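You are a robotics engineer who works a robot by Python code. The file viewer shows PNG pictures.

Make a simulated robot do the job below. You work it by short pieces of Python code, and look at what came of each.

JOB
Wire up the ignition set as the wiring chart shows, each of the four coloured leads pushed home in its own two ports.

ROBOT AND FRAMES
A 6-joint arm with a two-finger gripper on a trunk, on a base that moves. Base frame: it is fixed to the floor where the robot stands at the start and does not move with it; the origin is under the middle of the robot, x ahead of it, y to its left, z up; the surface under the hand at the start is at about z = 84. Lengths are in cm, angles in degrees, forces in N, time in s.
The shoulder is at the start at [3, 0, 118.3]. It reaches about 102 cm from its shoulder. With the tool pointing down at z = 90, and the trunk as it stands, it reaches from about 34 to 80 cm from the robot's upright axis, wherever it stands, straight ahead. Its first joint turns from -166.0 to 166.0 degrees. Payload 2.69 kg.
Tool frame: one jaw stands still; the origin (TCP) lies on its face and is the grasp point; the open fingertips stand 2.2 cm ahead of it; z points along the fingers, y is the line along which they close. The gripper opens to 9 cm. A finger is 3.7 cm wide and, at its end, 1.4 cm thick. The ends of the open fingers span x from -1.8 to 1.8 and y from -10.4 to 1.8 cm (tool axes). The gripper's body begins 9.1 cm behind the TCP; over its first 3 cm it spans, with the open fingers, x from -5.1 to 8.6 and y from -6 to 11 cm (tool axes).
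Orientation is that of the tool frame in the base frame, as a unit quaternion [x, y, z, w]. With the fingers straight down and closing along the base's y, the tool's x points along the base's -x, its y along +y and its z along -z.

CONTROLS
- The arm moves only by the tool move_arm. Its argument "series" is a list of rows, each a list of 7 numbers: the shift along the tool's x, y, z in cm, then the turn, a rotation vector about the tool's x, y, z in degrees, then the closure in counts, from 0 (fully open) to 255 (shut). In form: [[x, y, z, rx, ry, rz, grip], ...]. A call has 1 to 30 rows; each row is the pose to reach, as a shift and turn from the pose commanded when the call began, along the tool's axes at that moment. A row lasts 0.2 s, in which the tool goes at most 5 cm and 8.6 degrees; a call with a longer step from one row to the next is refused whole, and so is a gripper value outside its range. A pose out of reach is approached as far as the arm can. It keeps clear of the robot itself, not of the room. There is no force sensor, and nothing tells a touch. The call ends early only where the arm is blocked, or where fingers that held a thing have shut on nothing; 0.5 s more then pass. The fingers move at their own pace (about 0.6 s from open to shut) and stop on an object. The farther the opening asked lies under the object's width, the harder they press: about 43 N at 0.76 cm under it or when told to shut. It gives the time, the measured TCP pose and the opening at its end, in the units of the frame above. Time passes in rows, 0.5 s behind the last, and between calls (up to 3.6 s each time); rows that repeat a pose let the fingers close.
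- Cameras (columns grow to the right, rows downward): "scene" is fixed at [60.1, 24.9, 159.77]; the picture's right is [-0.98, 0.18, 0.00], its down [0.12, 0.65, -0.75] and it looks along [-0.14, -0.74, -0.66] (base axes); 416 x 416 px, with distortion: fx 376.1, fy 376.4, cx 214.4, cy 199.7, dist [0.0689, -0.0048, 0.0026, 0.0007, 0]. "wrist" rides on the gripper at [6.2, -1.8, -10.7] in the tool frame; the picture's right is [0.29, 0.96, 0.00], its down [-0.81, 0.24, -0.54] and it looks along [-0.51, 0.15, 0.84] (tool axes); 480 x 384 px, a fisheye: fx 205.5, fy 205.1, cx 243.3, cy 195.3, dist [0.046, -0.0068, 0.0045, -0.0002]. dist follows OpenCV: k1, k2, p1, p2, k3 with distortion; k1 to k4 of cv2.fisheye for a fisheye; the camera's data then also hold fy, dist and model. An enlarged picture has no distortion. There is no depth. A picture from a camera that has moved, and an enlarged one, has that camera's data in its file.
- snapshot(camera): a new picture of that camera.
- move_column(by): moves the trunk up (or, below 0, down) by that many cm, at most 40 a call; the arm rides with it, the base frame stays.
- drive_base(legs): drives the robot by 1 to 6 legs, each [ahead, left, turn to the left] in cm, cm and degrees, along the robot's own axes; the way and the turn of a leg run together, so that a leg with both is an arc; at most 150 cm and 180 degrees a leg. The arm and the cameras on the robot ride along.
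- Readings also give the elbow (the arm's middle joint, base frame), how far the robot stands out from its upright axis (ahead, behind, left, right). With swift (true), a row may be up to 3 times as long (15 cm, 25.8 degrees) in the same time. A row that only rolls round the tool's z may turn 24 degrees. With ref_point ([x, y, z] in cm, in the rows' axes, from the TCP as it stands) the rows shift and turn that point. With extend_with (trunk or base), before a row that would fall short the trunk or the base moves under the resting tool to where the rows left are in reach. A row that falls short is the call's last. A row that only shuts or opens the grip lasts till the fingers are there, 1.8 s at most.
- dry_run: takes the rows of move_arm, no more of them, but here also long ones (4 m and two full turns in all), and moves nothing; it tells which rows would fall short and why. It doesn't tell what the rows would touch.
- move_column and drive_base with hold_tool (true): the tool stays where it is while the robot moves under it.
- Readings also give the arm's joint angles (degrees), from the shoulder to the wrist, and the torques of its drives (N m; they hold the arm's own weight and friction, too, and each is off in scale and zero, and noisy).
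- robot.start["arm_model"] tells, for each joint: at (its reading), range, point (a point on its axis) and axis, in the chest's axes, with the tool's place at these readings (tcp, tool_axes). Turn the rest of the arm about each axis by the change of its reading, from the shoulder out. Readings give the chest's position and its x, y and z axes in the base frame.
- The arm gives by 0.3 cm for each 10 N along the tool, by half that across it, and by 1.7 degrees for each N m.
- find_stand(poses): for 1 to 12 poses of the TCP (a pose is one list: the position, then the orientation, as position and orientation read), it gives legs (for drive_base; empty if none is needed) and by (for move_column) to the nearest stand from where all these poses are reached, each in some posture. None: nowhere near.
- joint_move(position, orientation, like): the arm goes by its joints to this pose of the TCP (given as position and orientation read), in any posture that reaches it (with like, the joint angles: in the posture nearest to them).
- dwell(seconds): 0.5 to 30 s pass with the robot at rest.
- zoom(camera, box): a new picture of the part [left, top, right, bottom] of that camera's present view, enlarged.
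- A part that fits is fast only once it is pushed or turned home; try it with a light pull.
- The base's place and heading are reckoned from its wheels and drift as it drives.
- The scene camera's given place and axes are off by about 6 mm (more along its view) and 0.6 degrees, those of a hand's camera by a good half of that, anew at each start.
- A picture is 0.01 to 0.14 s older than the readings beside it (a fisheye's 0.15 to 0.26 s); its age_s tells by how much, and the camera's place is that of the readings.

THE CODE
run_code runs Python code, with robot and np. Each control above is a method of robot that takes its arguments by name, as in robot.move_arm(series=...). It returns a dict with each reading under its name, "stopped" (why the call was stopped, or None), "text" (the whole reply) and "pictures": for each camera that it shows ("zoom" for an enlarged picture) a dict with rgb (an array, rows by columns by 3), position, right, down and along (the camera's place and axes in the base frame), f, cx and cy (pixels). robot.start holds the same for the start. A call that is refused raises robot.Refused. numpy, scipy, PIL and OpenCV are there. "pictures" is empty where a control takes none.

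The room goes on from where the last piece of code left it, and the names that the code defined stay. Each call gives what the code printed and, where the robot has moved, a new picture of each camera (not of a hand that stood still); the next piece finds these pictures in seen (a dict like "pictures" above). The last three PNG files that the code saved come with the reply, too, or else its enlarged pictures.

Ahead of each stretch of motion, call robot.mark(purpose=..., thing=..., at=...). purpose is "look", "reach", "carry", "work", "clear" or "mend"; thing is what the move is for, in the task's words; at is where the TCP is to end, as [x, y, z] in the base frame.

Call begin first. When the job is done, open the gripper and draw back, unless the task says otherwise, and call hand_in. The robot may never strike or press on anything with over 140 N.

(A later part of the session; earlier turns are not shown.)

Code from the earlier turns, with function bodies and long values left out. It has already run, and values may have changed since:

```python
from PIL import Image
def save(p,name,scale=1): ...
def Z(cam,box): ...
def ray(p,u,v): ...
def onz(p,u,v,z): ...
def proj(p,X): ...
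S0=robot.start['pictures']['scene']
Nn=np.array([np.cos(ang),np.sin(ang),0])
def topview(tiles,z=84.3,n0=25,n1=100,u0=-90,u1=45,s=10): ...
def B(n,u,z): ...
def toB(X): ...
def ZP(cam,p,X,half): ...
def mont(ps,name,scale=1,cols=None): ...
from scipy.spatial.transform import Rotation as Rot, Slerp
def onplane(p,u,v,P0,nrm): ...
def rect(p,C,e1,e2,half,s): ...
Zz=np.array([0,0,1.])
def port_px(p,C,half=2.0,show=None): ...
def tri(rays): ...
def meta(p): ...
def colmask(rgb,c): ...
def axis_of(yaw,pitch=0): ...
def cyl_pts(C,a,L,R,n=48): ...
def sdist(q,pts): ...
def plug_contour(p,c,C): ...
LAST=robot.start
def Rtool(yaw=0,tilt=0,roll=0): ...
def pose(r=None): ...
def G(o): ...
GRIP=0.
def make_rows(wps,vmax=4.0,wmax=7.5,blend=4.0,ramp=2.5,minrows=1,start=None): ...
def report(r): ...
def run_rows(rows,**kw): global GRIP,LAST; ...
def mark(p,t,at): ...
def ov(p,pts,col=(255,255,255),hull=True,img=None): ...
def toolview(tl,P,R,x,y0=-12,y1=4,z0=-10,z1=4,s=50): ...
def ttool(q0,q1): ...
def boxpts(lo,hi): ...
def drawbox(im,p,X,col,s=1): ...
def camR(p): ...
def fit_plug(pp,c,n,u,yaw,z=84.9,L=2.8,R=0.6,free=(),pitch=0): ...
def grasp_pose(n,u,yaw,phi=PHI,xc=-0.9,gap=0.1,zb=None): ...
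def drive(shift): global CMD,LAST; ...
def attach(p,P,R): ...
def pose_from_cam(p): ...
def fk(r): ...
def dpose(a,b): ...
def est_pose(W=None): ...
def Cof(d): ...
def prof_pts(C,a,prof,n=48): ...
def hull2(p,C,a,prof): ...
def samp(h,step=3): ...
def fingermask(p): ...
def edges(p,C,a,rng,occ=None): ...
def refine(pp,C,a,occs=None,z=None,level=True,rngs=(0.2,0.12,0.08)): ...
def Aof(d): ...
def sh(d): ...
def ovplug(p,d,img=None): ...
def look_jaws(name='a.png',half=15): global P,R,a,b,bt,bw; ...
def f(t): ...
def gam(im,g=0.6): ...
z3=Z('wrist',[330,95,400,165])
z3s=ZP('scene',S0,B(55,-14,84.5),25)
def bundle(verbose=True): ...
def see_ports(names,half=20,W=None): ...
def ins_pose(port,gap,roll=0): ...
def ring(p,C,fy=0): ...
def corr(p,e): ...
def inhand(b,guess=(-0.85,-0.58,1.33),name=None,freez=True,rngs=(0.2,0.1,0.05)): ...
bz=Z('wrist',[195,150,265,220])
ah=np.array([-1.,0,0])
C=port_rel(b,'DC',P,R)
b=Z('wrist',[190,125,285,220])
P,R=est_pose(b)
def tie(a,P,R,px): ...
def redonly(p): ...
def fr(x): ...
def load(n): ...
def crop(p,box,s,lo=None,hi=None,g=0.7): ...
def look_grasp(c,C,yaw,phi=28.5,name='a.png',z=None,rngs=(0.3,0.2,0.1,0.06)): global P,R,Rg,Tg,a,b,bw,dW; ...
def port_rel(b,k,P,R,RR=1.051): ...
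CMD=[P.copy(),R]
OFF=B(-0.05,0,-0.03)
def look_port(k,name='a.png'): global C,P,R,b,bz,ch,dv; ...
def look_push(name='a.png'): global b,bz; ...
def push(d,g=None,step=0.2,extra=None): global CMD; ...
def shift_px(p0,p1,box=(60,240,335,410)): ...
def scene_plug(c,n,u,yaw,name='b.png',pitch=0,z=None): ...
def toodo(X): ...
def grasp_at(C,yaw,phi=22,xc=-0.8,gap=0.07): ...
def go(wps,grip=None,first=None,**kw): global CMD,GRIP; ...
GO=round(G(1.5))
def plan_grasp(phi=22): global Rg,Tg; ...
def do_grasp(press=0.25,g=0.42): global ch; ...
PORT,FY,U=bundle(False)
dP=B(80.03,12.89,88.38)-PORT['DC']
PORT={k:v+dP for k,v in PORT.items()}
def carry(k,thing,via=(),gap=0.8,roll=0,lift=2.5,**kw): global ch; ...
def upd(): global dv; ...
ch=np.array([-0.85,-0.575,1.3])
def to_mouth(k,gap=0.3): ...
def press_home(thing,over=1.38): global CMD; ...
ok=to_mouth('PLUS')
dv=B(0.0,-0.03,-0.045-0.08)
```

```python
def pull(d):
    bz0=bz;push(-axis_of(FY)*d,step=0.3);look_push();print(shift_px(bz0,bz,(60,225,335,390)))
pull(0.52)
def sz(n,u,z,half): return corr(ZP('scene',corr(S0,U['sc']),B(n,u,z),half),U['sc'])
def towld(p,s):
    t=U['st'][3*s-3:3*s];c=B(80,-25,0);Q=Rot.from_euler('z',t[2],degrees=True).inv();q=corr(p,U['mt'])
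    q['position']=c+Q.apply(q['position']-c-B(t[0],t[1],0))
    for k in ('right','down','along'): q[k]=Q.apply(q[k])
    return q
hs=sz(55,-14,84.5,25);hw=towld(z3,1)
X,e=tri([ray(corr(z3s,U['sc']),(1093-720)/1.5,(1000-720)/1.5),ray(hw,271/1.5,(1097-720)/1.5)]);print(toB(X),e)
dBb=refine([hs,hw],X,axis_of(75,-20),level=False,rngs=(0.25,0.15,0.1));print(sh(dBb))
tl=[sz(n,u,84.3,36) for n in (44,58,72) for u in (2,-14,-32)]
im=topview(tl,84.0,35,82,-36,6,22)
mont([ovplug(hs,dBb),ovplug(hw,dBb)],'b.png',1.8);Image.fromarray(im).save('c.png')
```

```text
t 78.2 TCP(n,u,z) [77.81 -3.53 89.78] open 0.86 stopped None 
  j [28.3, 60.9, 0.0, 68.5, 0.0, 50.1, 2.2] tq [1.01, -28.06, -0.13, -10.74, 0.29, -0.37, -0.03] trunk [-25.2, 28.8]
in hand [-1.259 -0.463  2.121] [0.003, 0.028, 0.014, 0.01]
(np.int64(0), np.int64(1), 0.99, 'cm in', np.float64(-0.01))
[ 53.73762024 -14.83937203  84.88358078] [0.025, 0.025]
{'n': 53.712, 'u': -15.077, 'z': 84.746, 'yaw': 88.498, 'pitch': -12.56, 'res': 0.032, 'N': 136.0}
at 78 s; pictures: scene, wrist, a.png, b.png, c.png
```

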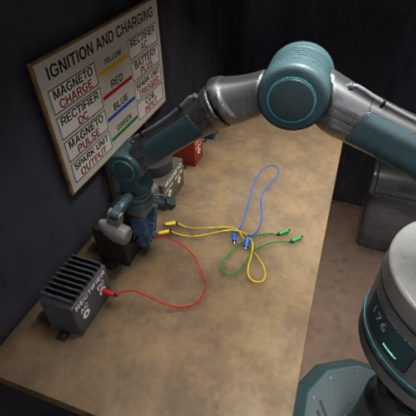

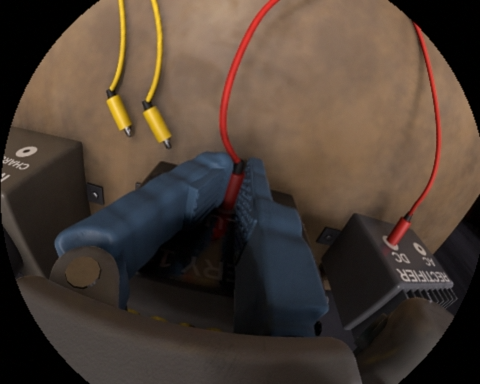

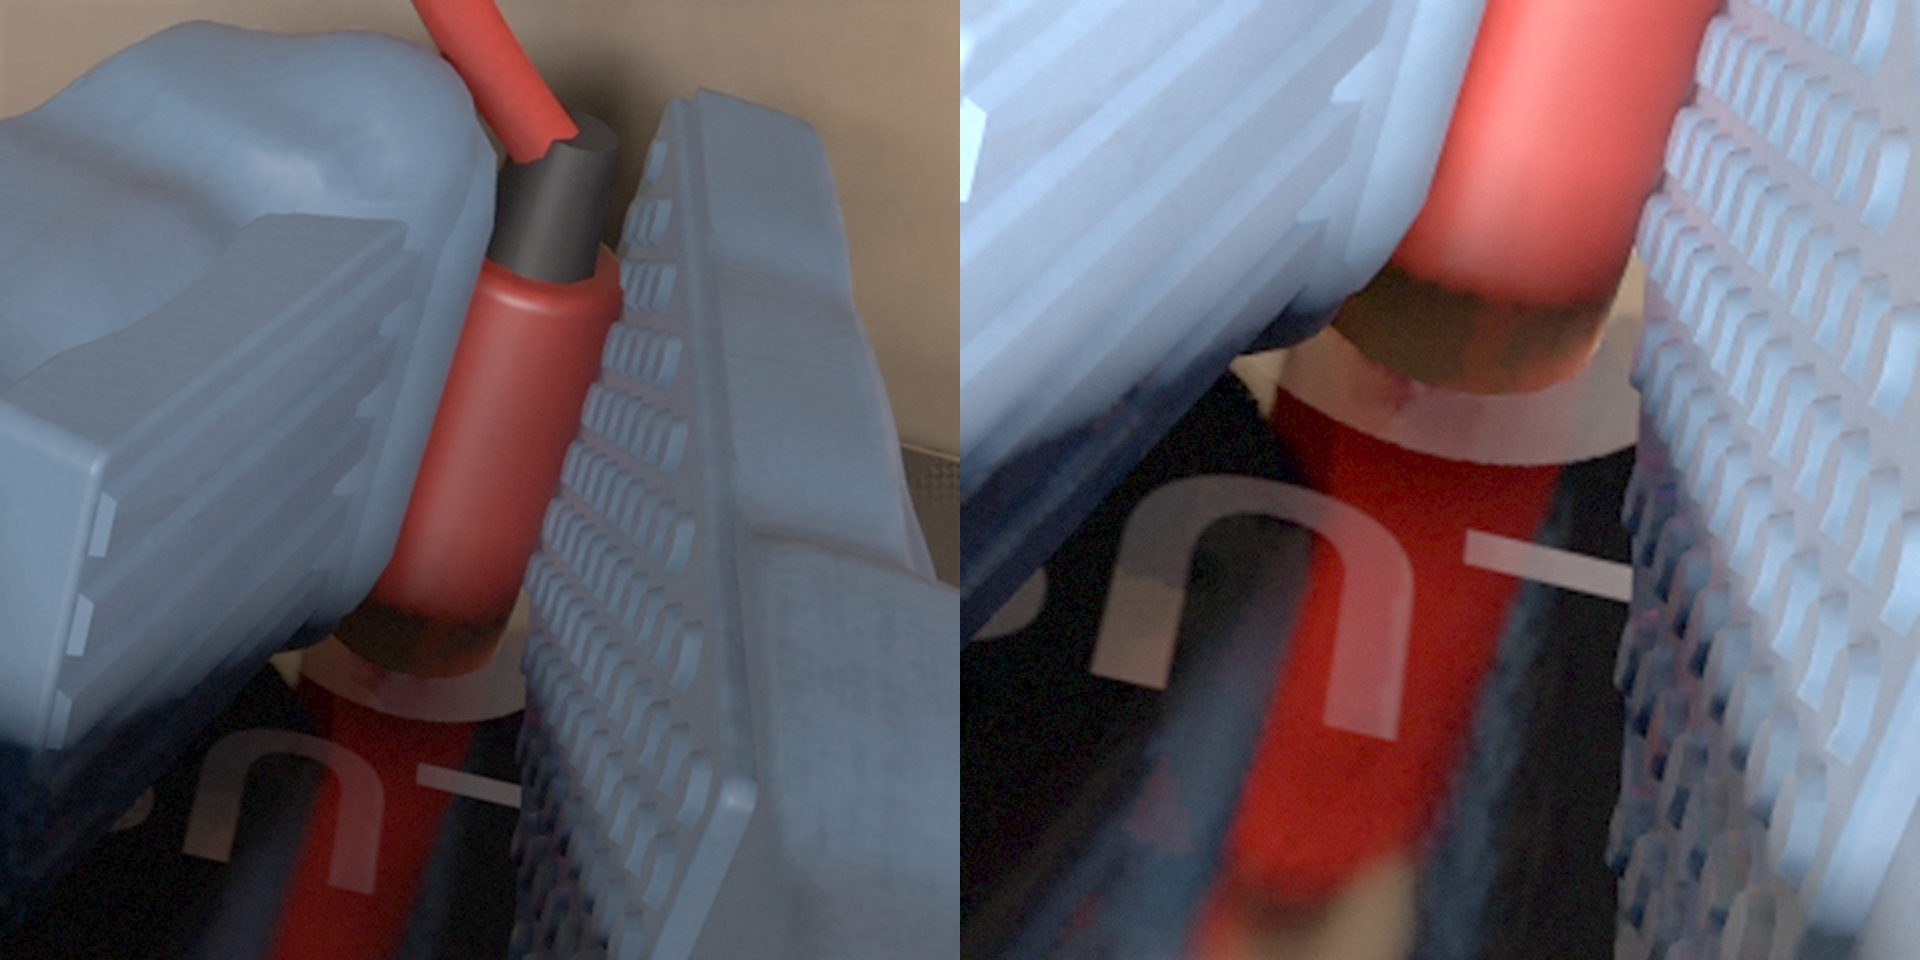

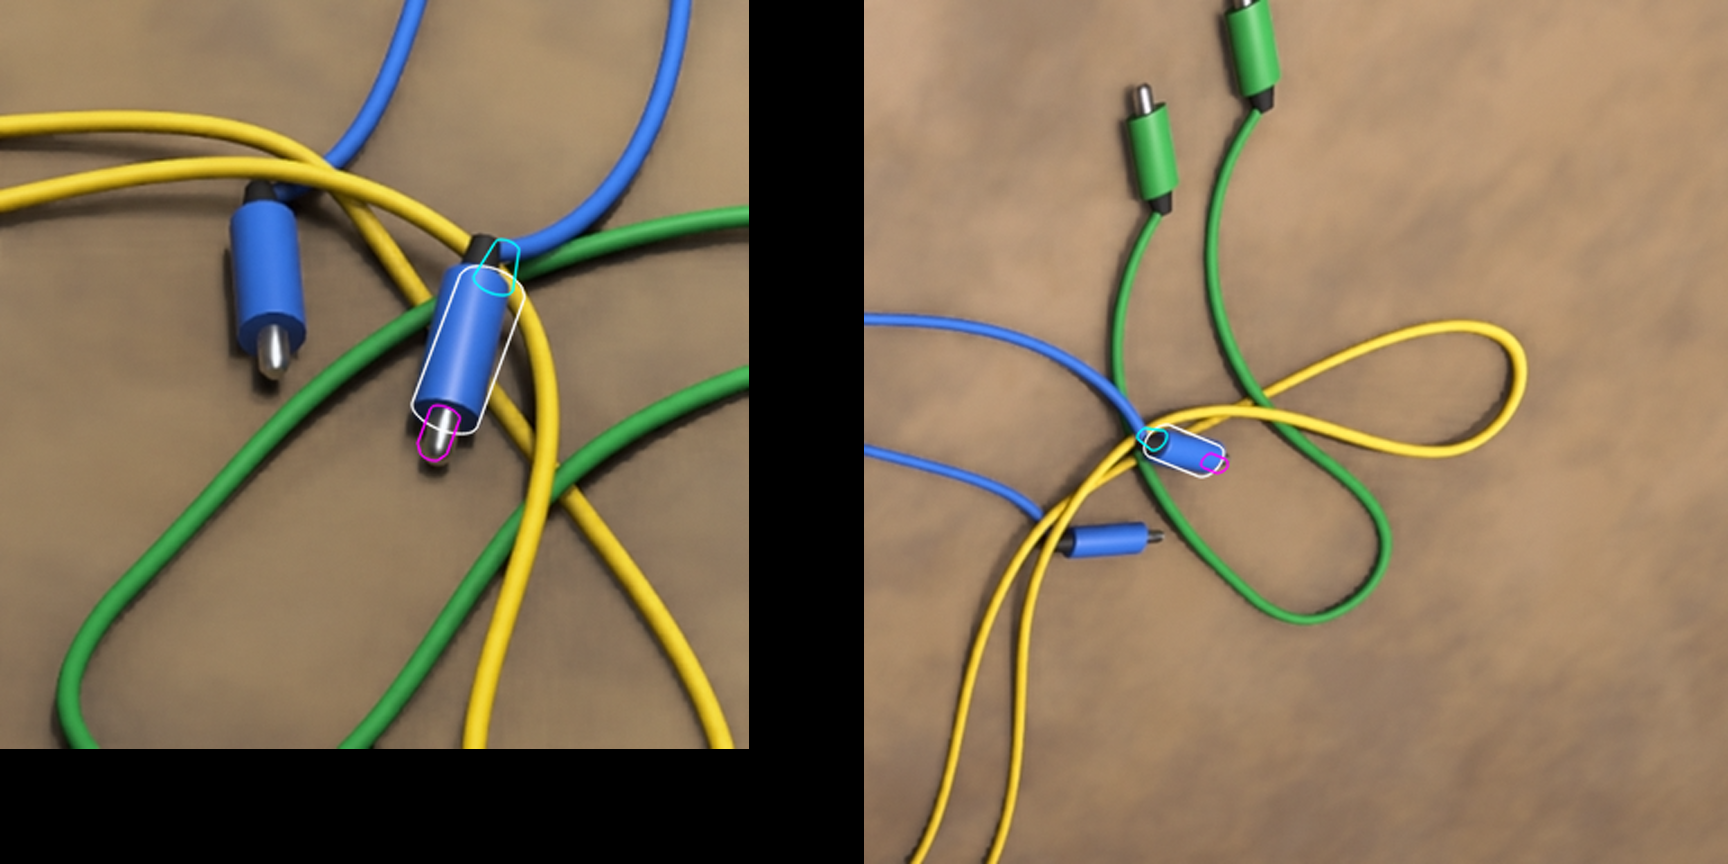

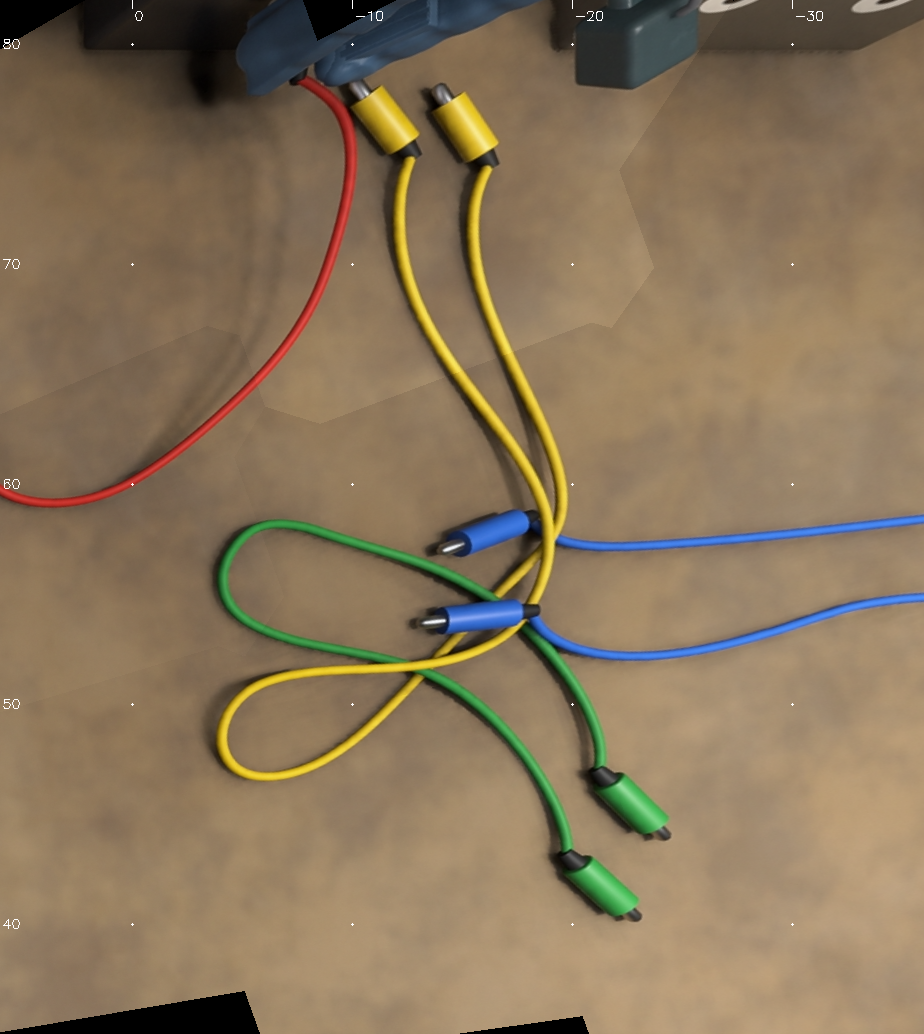

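```python
Xc,e1=tri([ray(hs,484/1.8,244/1.8),ray(hw,(1146-864)/1.8,441/1.8)]);Xp,e2=tri([ray(hs,436/1.8,461/1.8),ray(hw,(1226-864)/1.8,460/1.8)])
print(toB(Xc),e1,toB(Xp),e2,np.linalg.norm(Xp-Xc));ax=(Xp-Xc)/np.linalg.norm(Xp-Xc)
dBb=refine([hs,hw],Xc+ax*2.2,ax,level=False,rngs=(0.15,0.1,0.08));print(sh(dBb))
mont([crop({'rgb':ovplug(hs,dBb)},(170,100,350,280),5,0,255,1),crop({'rgb':ovplug(hw,dBb)},(110,190,230,310),7.5,0,255,1)],'b.png')
```

```text
[ 53.927914   -17.008466    85.38028806] [0.085, 0.085] [ 53.57721914 -12.80560073  84.18246229] [0.047, 0.047] 4.38427302650246
{'n': 53.843, 'u': -15.055, 'z': 84.744, 'yaw': 95.206, 'pitch': -13.486, 'res': 0.009, 'N': 194.0}
at 78 s; pictures: b.png
```

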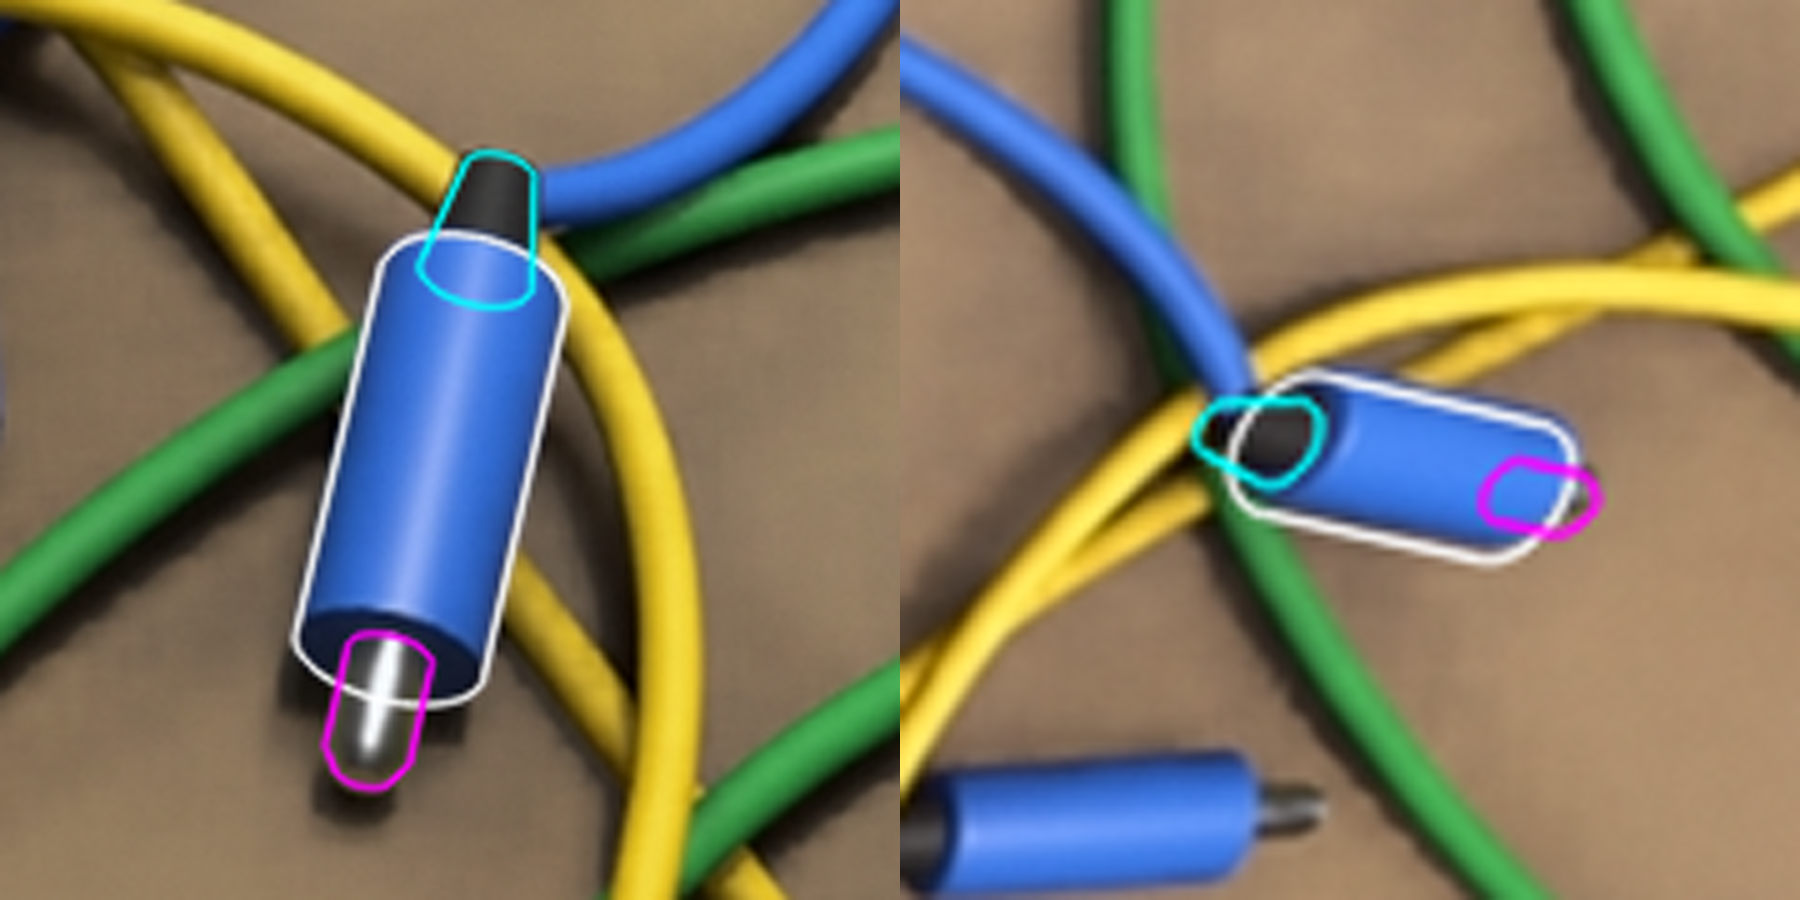

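```python
def grasp_at(C,yaw,phi=22,xc=-0.8,gap=0.07,pitch=0,zc=None):
    R=Rot.from_rotvec(-np.radians(pitch)*np.cross(Zz,axis_of(yaw)))*Rtool(yaw,0,phi);f=np.radians(phi)
    zc=zc or (1.385-(0.585+gap)*np.sin(f))/np.cos(f)
    return C-R.apply([xc,-0.585-gap,zc]),R
Cp=toodo(Cof(dBb))+B(0.15,0,0.12);yaw=dBb['yaw']-0.2
Tg,Rg=grasp_at(Cp,yaw,17,xc=-1.05,pitch=-13.5,zc=1.2)
def leave(): return [(CMD[0]+B(0,0.3,1.5),CMD[1],GO),(CMD[0]+B(-2,0.3,4.0),CMD[1],GO)]
wps=leave()+[(Tg+Zz*4.5,Rg,GO),(Tg+Zz*1.5,Rg,GO)]
print(robot.dry_run(series=make_rows(wps,start=tuple(CMD),vmax=2.8,blend=2,ramp=4))['text'])
pull(0.14)
assert LAST['joint torques'][5]>0.2
mark('reach','first plug of the blue lead',Tg)
r=go(leave()+wps[2:],first=GO,vmax=2.8,blend=2,ramp=4,grip=GO)
b=Z('wrist',[170,120,300,250]);P,R=est_pose(b);bw=attach(b,P,R);a=sz(54,-15,85,20)
dW=refine([bw],Cp,Aof(dBb),[fingermask(b)],z=Cp[2],rngs=(0.35,0.2,0.1,0.06));print(sh(dW))
dW=refine([bw],Cof(dW),Aof(dW),[fingermask(b)],rngs=(0.1,0.06));print(sh(dW))
mont([gam(a['rgb'],0.75),gam(ovplug(bw,dW))],'a.png',2)
```

```text
every row is in reach
t 78.7 TCP(n,u,z) [77.8  -3.54 89.77] open 0.86 stopped None 
  j [28.3, 60.6, 0.0, 69.1, 0.0, 49.6, 2.2] tq [-0.21, -27.71, -0.37, -8.48, 0.41, 1.04, -0.13] trunk [-25.2, 28.8]
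in hand [-1.234 -0.477  2.068] [0.005, 0.044, 0.015, 0.006]
(np.int64(0), np.int64(1), 0.99, 'cm in', np.float64(-0.01))
t 83.4 TCP(n,u,z) [ 53.52 -15.65  87.75] open 1.47 stopped None 
  j [34.6, 47.7, 0.0, 108.2, -23.7, 41.8, -77.0] tq [1.16, -23.23, 0.21, -7.54, -0.08, 0.34, 0.03] trunk [-25.2, 28.8]
  rows 21 err [-0.22 -0.01 -0.16 -0.1   0.16 -0.26]
{'n': 53.909, 'u': -14.799, 'z': 84.864, 'yaw': 93.95, 'pitch': -13.486, 'res': 0.006, 'N': 75.0}
{'n': 53.849, 'u': -14.736, 'z': 84.716, 'yaw': 93.83, 'pitch': -13.486, 'res': 0.005, 'N': 77.0}
at 83 s; pictures: scene, wrist, a.png
```

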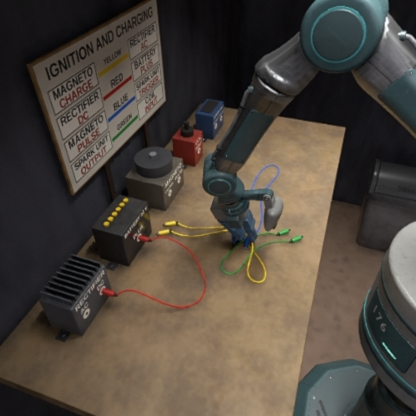

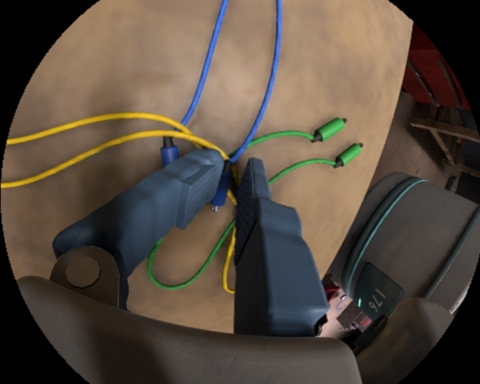

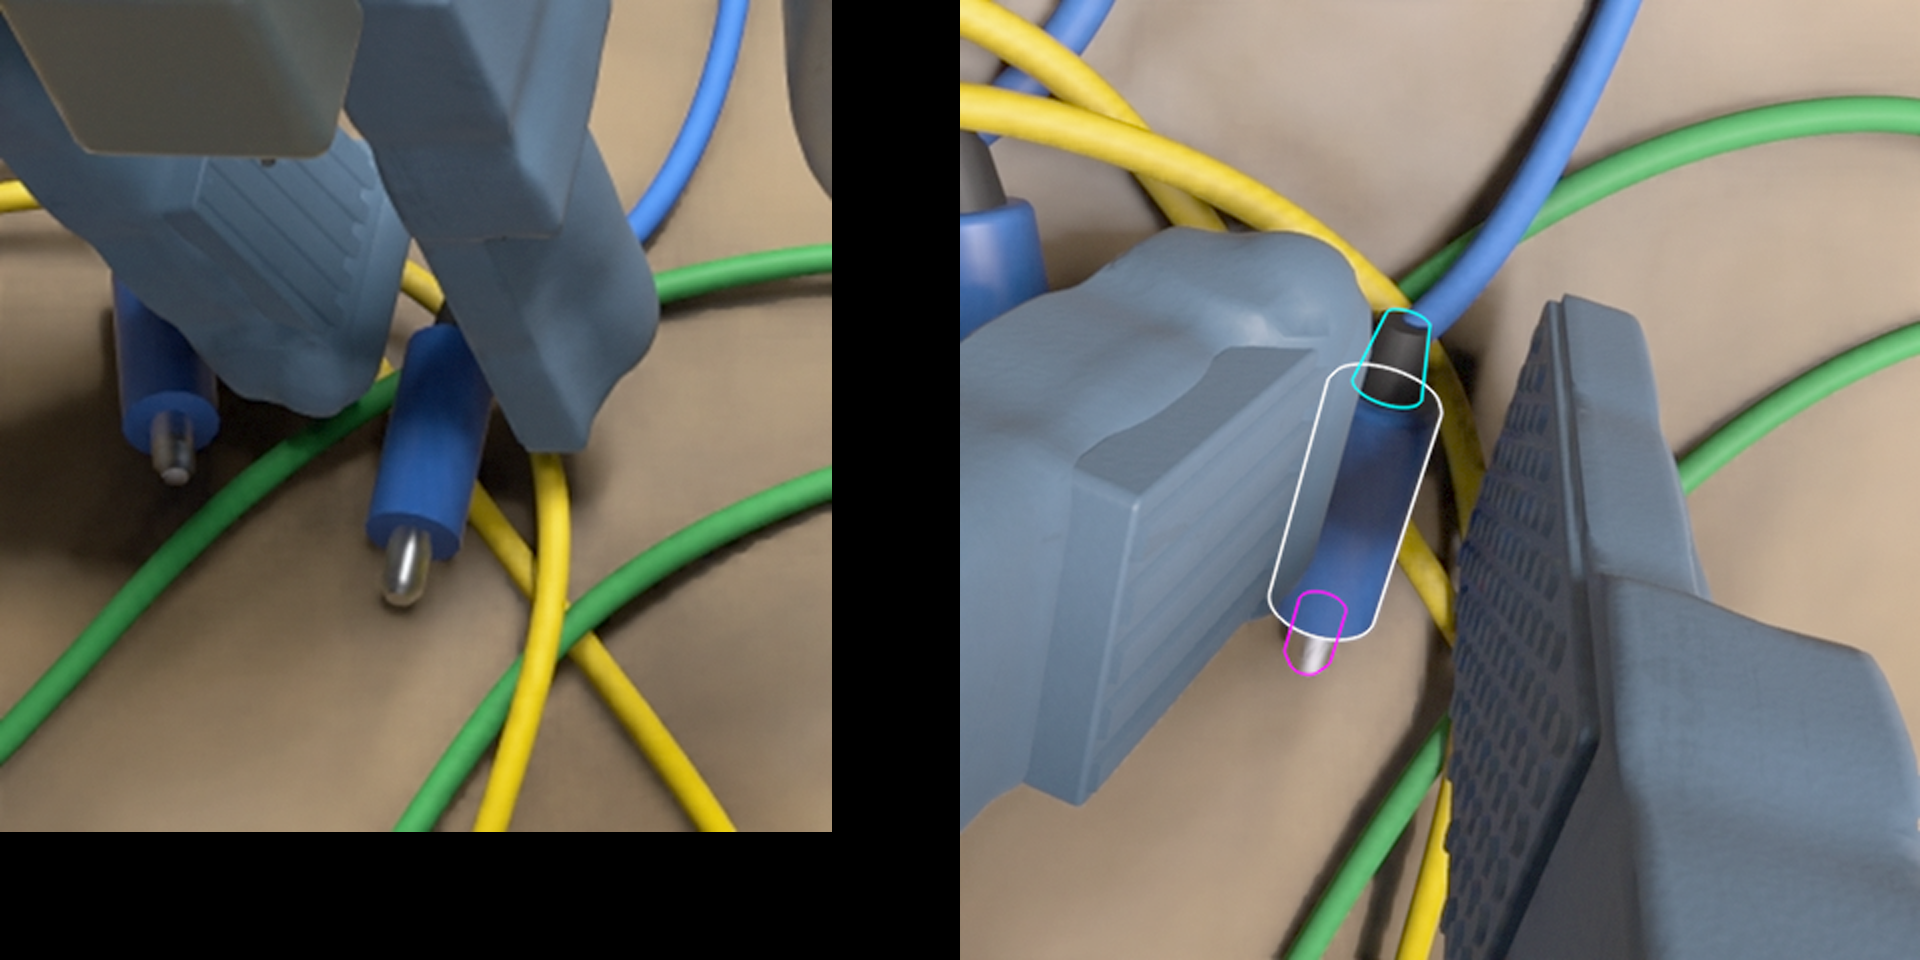

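```python
dW=refine([bw],Cof(dW),Aof(dW),[fingermask(b)],z=84.83,rngs=(0.12,0.06))
Tg,Rg=grasp_at(Cof(dW),dW['yaw']+0.3,17,xc=-1.0,pitch=-13.5,zc=1.2);print(dpose((Tg,Rg),(P,R)))
Rn=Rg*R.inv()*CMD[1];E=CMD[0]+Tg-P
go([(E+Zz*0.8,Rn,GRIP),(E-Zz*0.1,Rn,GRIP)],vmax=0.8,blend=0.2,grip=[G(1.13),G(1.13)])
b=Z('wrist',[185,135,285,235]);P,R=est_pose(b);bw=attach(b,P,R);a=sz(54,-15,85,20)
c2=inhand(b,(-1.0,-0.68,1.3),name='b.png')
mont([gam(a['rgb'],0.75),gam(b['rgb'])],'a.png',2)
```

```text
[ 0.13  0.18 -1.41  0.09 -0.18 -0.6 ]
t 84.8 TCP(n,u,z) [ 53.83 -15.49  86.7 ] open 1.16 stopped None 
  j [34.5, 49.2, 0.0, 107.4, -23.5, 41.0, -76.6] tq [0.48, -18.84, 0.25, -6.96, 0.29, -0.44, -0.1] trunk [-25.2, 28.8]
  rows 6 err [-0.04 -0.04  0.3   0.18  0.07  0.  ]
in hand [-1.085 -0.644  1.458] [0.015, 0.008, 0.022, 0.02]
at 85 s; pictures: scene, wrist, b.png, a.png
```

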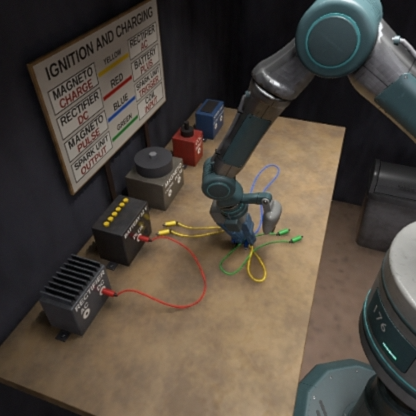

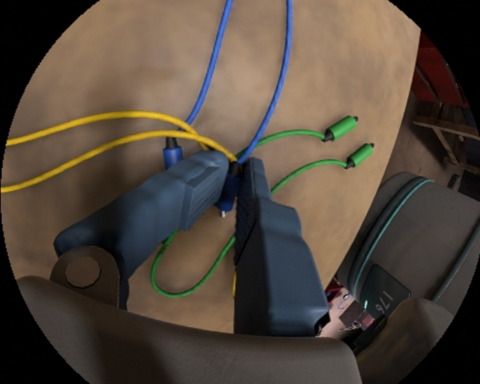

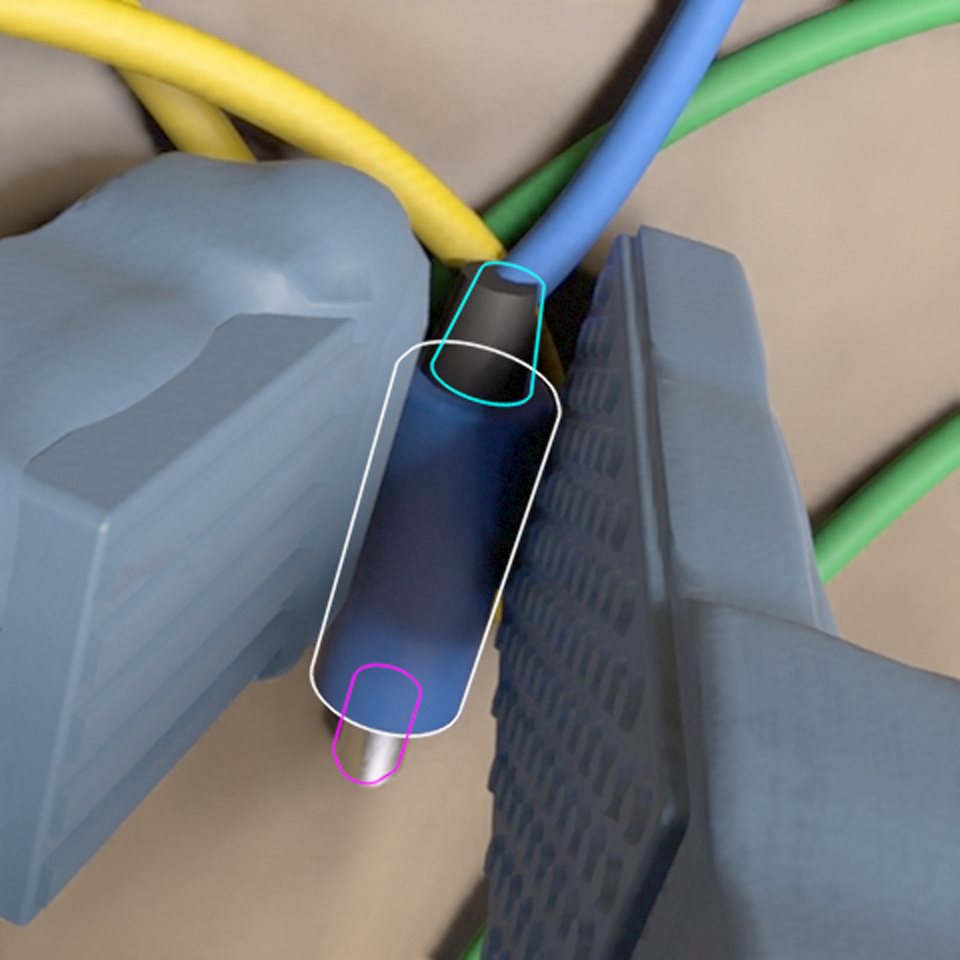

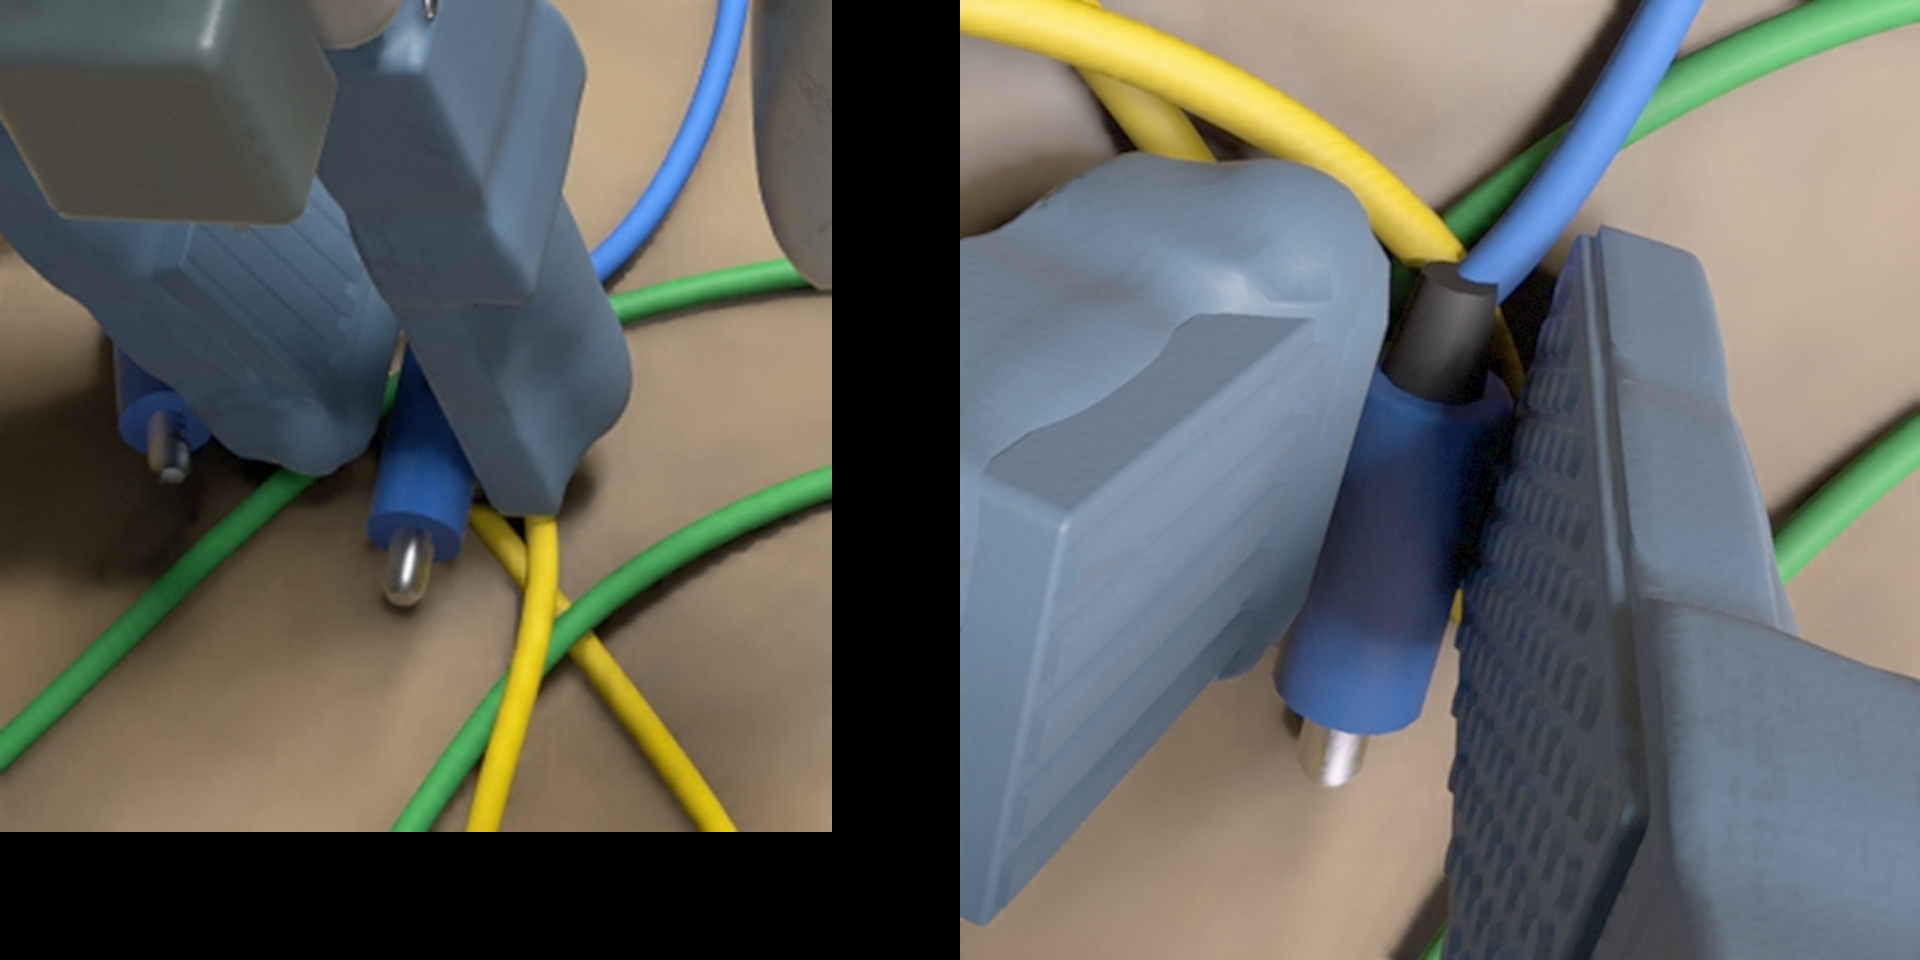

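```python
go([(CMD[0]-Zz*0.05,CMD[1],G(0.78))],grip=[G(0.78),G(0.42)])
b=Z('wrist',[185,135,285,235]);P,R=est_pose(b);bw=attach(b,P,R);a=sz(54,-15,85,20)
c2=inhand(b,(-1.0,-0.6,1.3))
mont([gam(a['rgb'],0.75),gam(b['rgb'])],'a.png',2)
```

```text
t 86.3 TCP(n,u,z) [ 53.98 -15.34  86.92] open 0.33 stopped stopped in row 3: the held thing left the tool; the commanded pose is now the measured one 
  j [34.5, 48.9, 0.0, 107.7, -23.6, 40.7, -76.4] tq [0.98, -21.87, 0.18, -6.19, -0.14, 0.31, 0.06] trunk [-25.2, 28.8]
  rows 3 err [ 0.12  0.11  0.57  0.07 -0.13  0.04]
Traceback (most recent call last):
  File "code68", line 2, in <module>
    go([(CMD[0]-Zz*0.05,CMD[1],G(0.78))],grip=[G(0.78),G(0.42)])
    ~~^^^^^^^^^^^^^^^^^^^^^^^^^^^^^^^^^^^^^^^^^^^^^^^^^^^^^^^^^^
  File "code59", line 17, in go
    if r['stopped']: CMD=[P,R];raise RuntimeError(r['stopped'])
                               ^^^^^^^^^^^^^^^^^^^^^^^^^^^^^^^^
RuntimeError: stopped in row 3: the held thing left the tool; the commanded pose is now the measured one
at 86 s; pictures: scene, wrist
```

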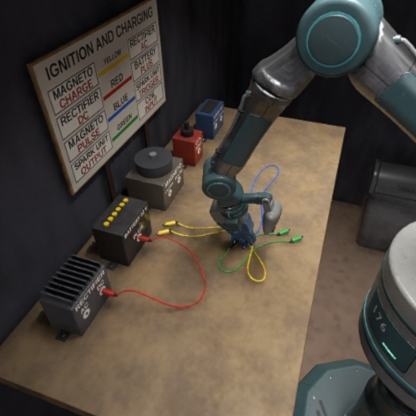

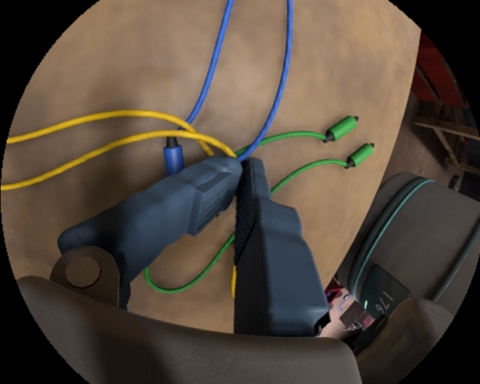

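```python
a_prev=a;b_prev=b;P_prev,R_prev=P,R
b=Z('wrist',[185,135,285,235]);P,R=est_pose(b);bw=attach(b,P,R);a=sz(54,-15,85,20)
mont([gam(a['rgb'],0.75),gam(b['rgb'])],'a.png',2)
mont([crop(a_prev,(90,150,330,340),4,g=0.6),crop(a,(90,150,330,340),4,g=0.6)],'b.png')
```

```text
at 86 s; pictures: a.png, b.png
```

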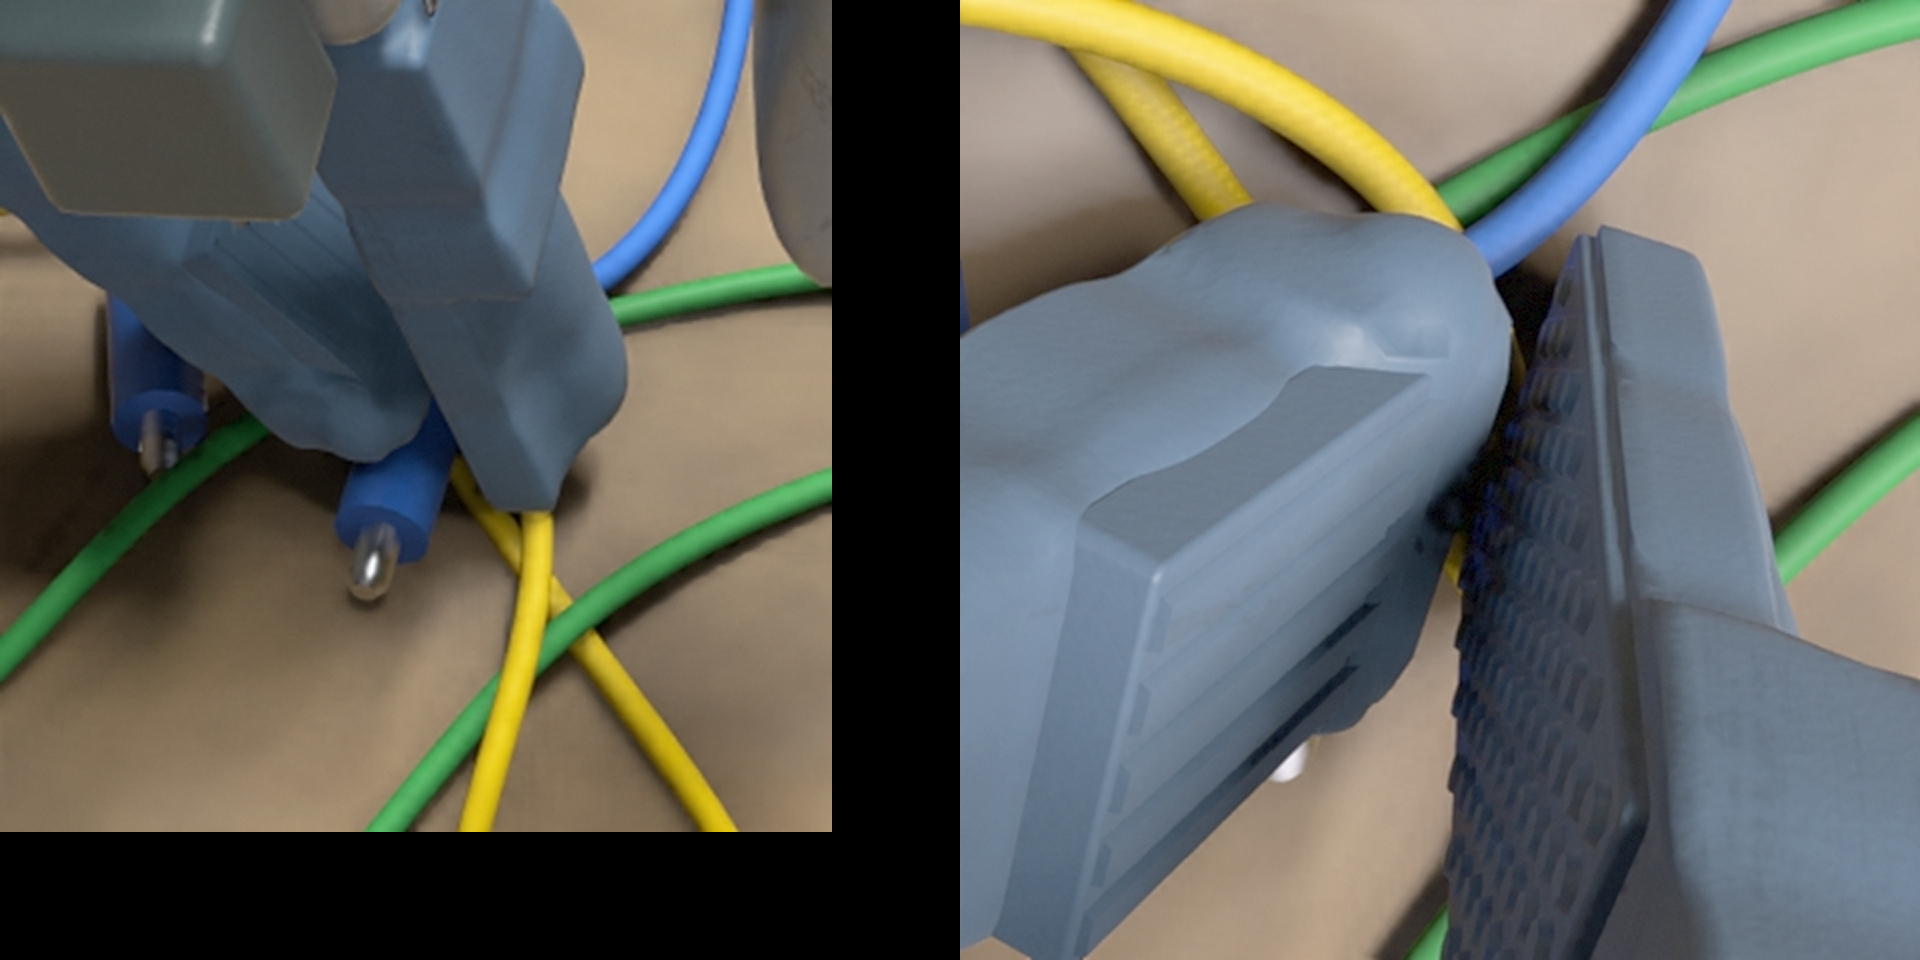

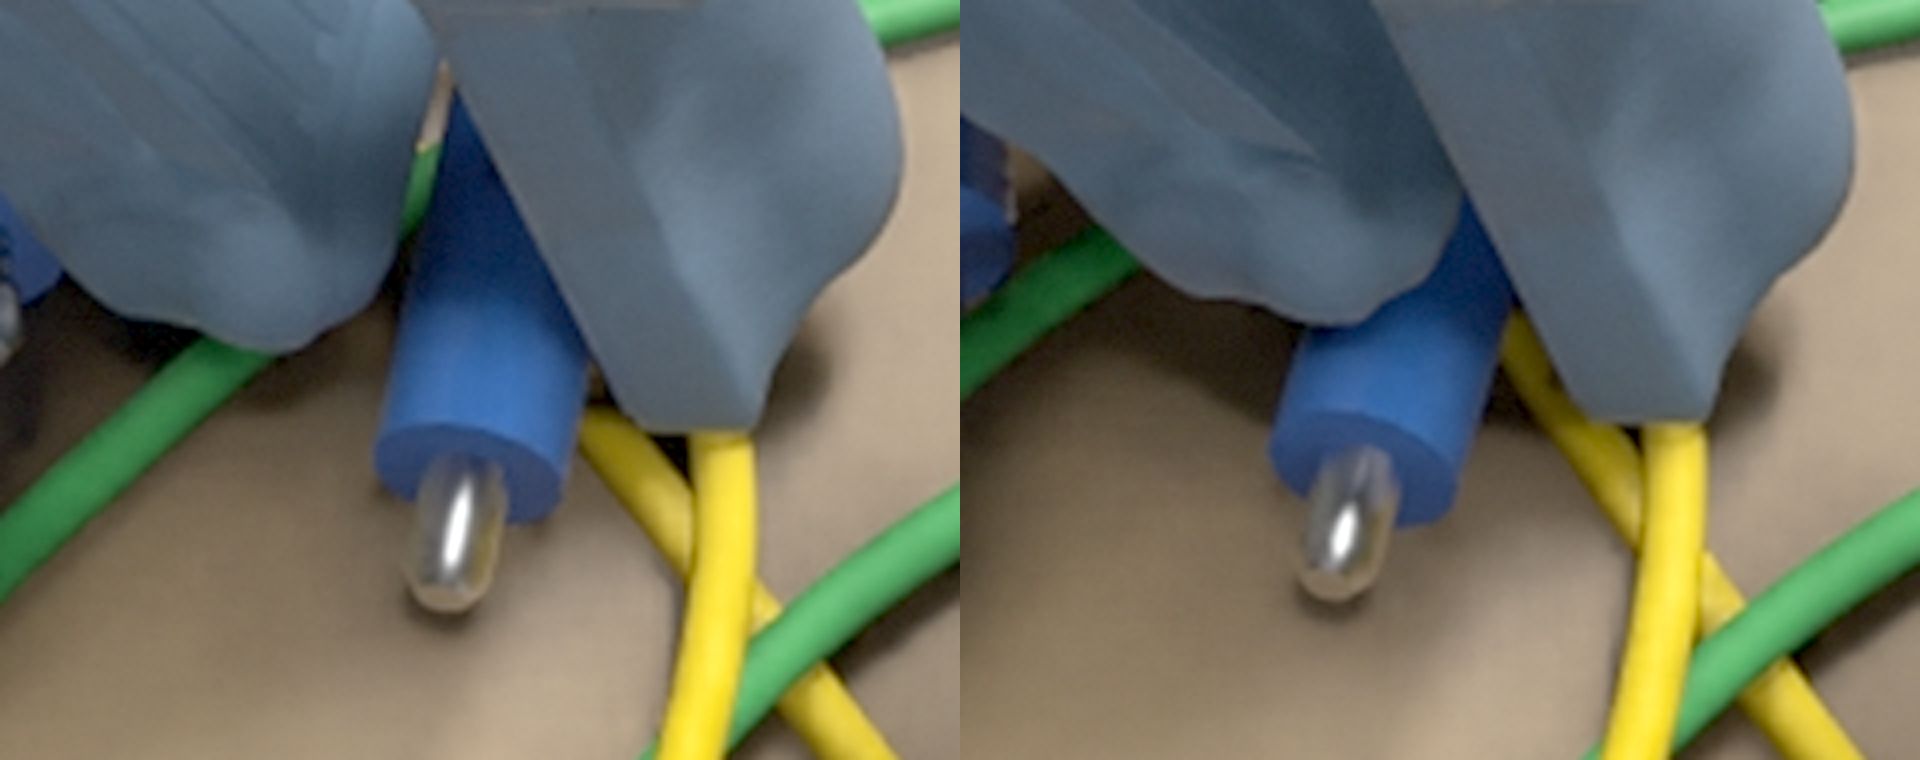

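```python
CMD=[P.copy(),R]
F0=onz(a_prev,414/2,535/2,84.42);F1=onz(a,381/2,534/2,84.42);print(toB(F0),toB(F1))
Fodo=P_prev+R_prev.apply([-1.05-1.41,-0.63,1.4])+(F1-F0);Fodo[2]=84.55;print(toB(Fodo))
yaw=87.;Cp=Fodo-axis_of(yaw)*1.4
Tg,Rg=grasp_at(Cp,yaw,20,xc=3.0,gap=0.12)
mark('mend','first plug of the blue lead',grasp_at(Cp,yaw,20)[0])
go([(CMD[0]+B(0,0.5,1.0),CMD[1],GRIP),(Tg+Zz*1.3,Rg,G(1.35))],vmax=1.5,blend=0.6,grip=G(1.35))
b=Z('wrist',[170,80,310,220]);P,R=est_pose(b);bw=attach(b,P,R);a=sz(54,-14,85,20)
mont([gam(a['rgb'],0.75),gam(b['rgb'])],'a.png',2)
```

```text
[ 53.6800837 -13.6749253  84.42     ] [ 54.08023449 -13.54919021  84.42      ]
[ 54.25098029 -13.24369351  84.55      ]
t 87.8 TCP(n,u,z) [ 54.02 -11.77  86.98] open 1.24 stopped None 
  j [37.1, 49.9, 0.0, 103.7, -1.8, 46.0, -92.3] tq [1.55, -23.48, -0.14, -7.13, 0.14, 0.35, -0.04] trunk [-25.2, 28.8]
  rows 6 err [-0.07 -0.14 -0.25 -0.08 -0.2  -0.07]
at 88 s; pictures: scene, wrist, a.png
```

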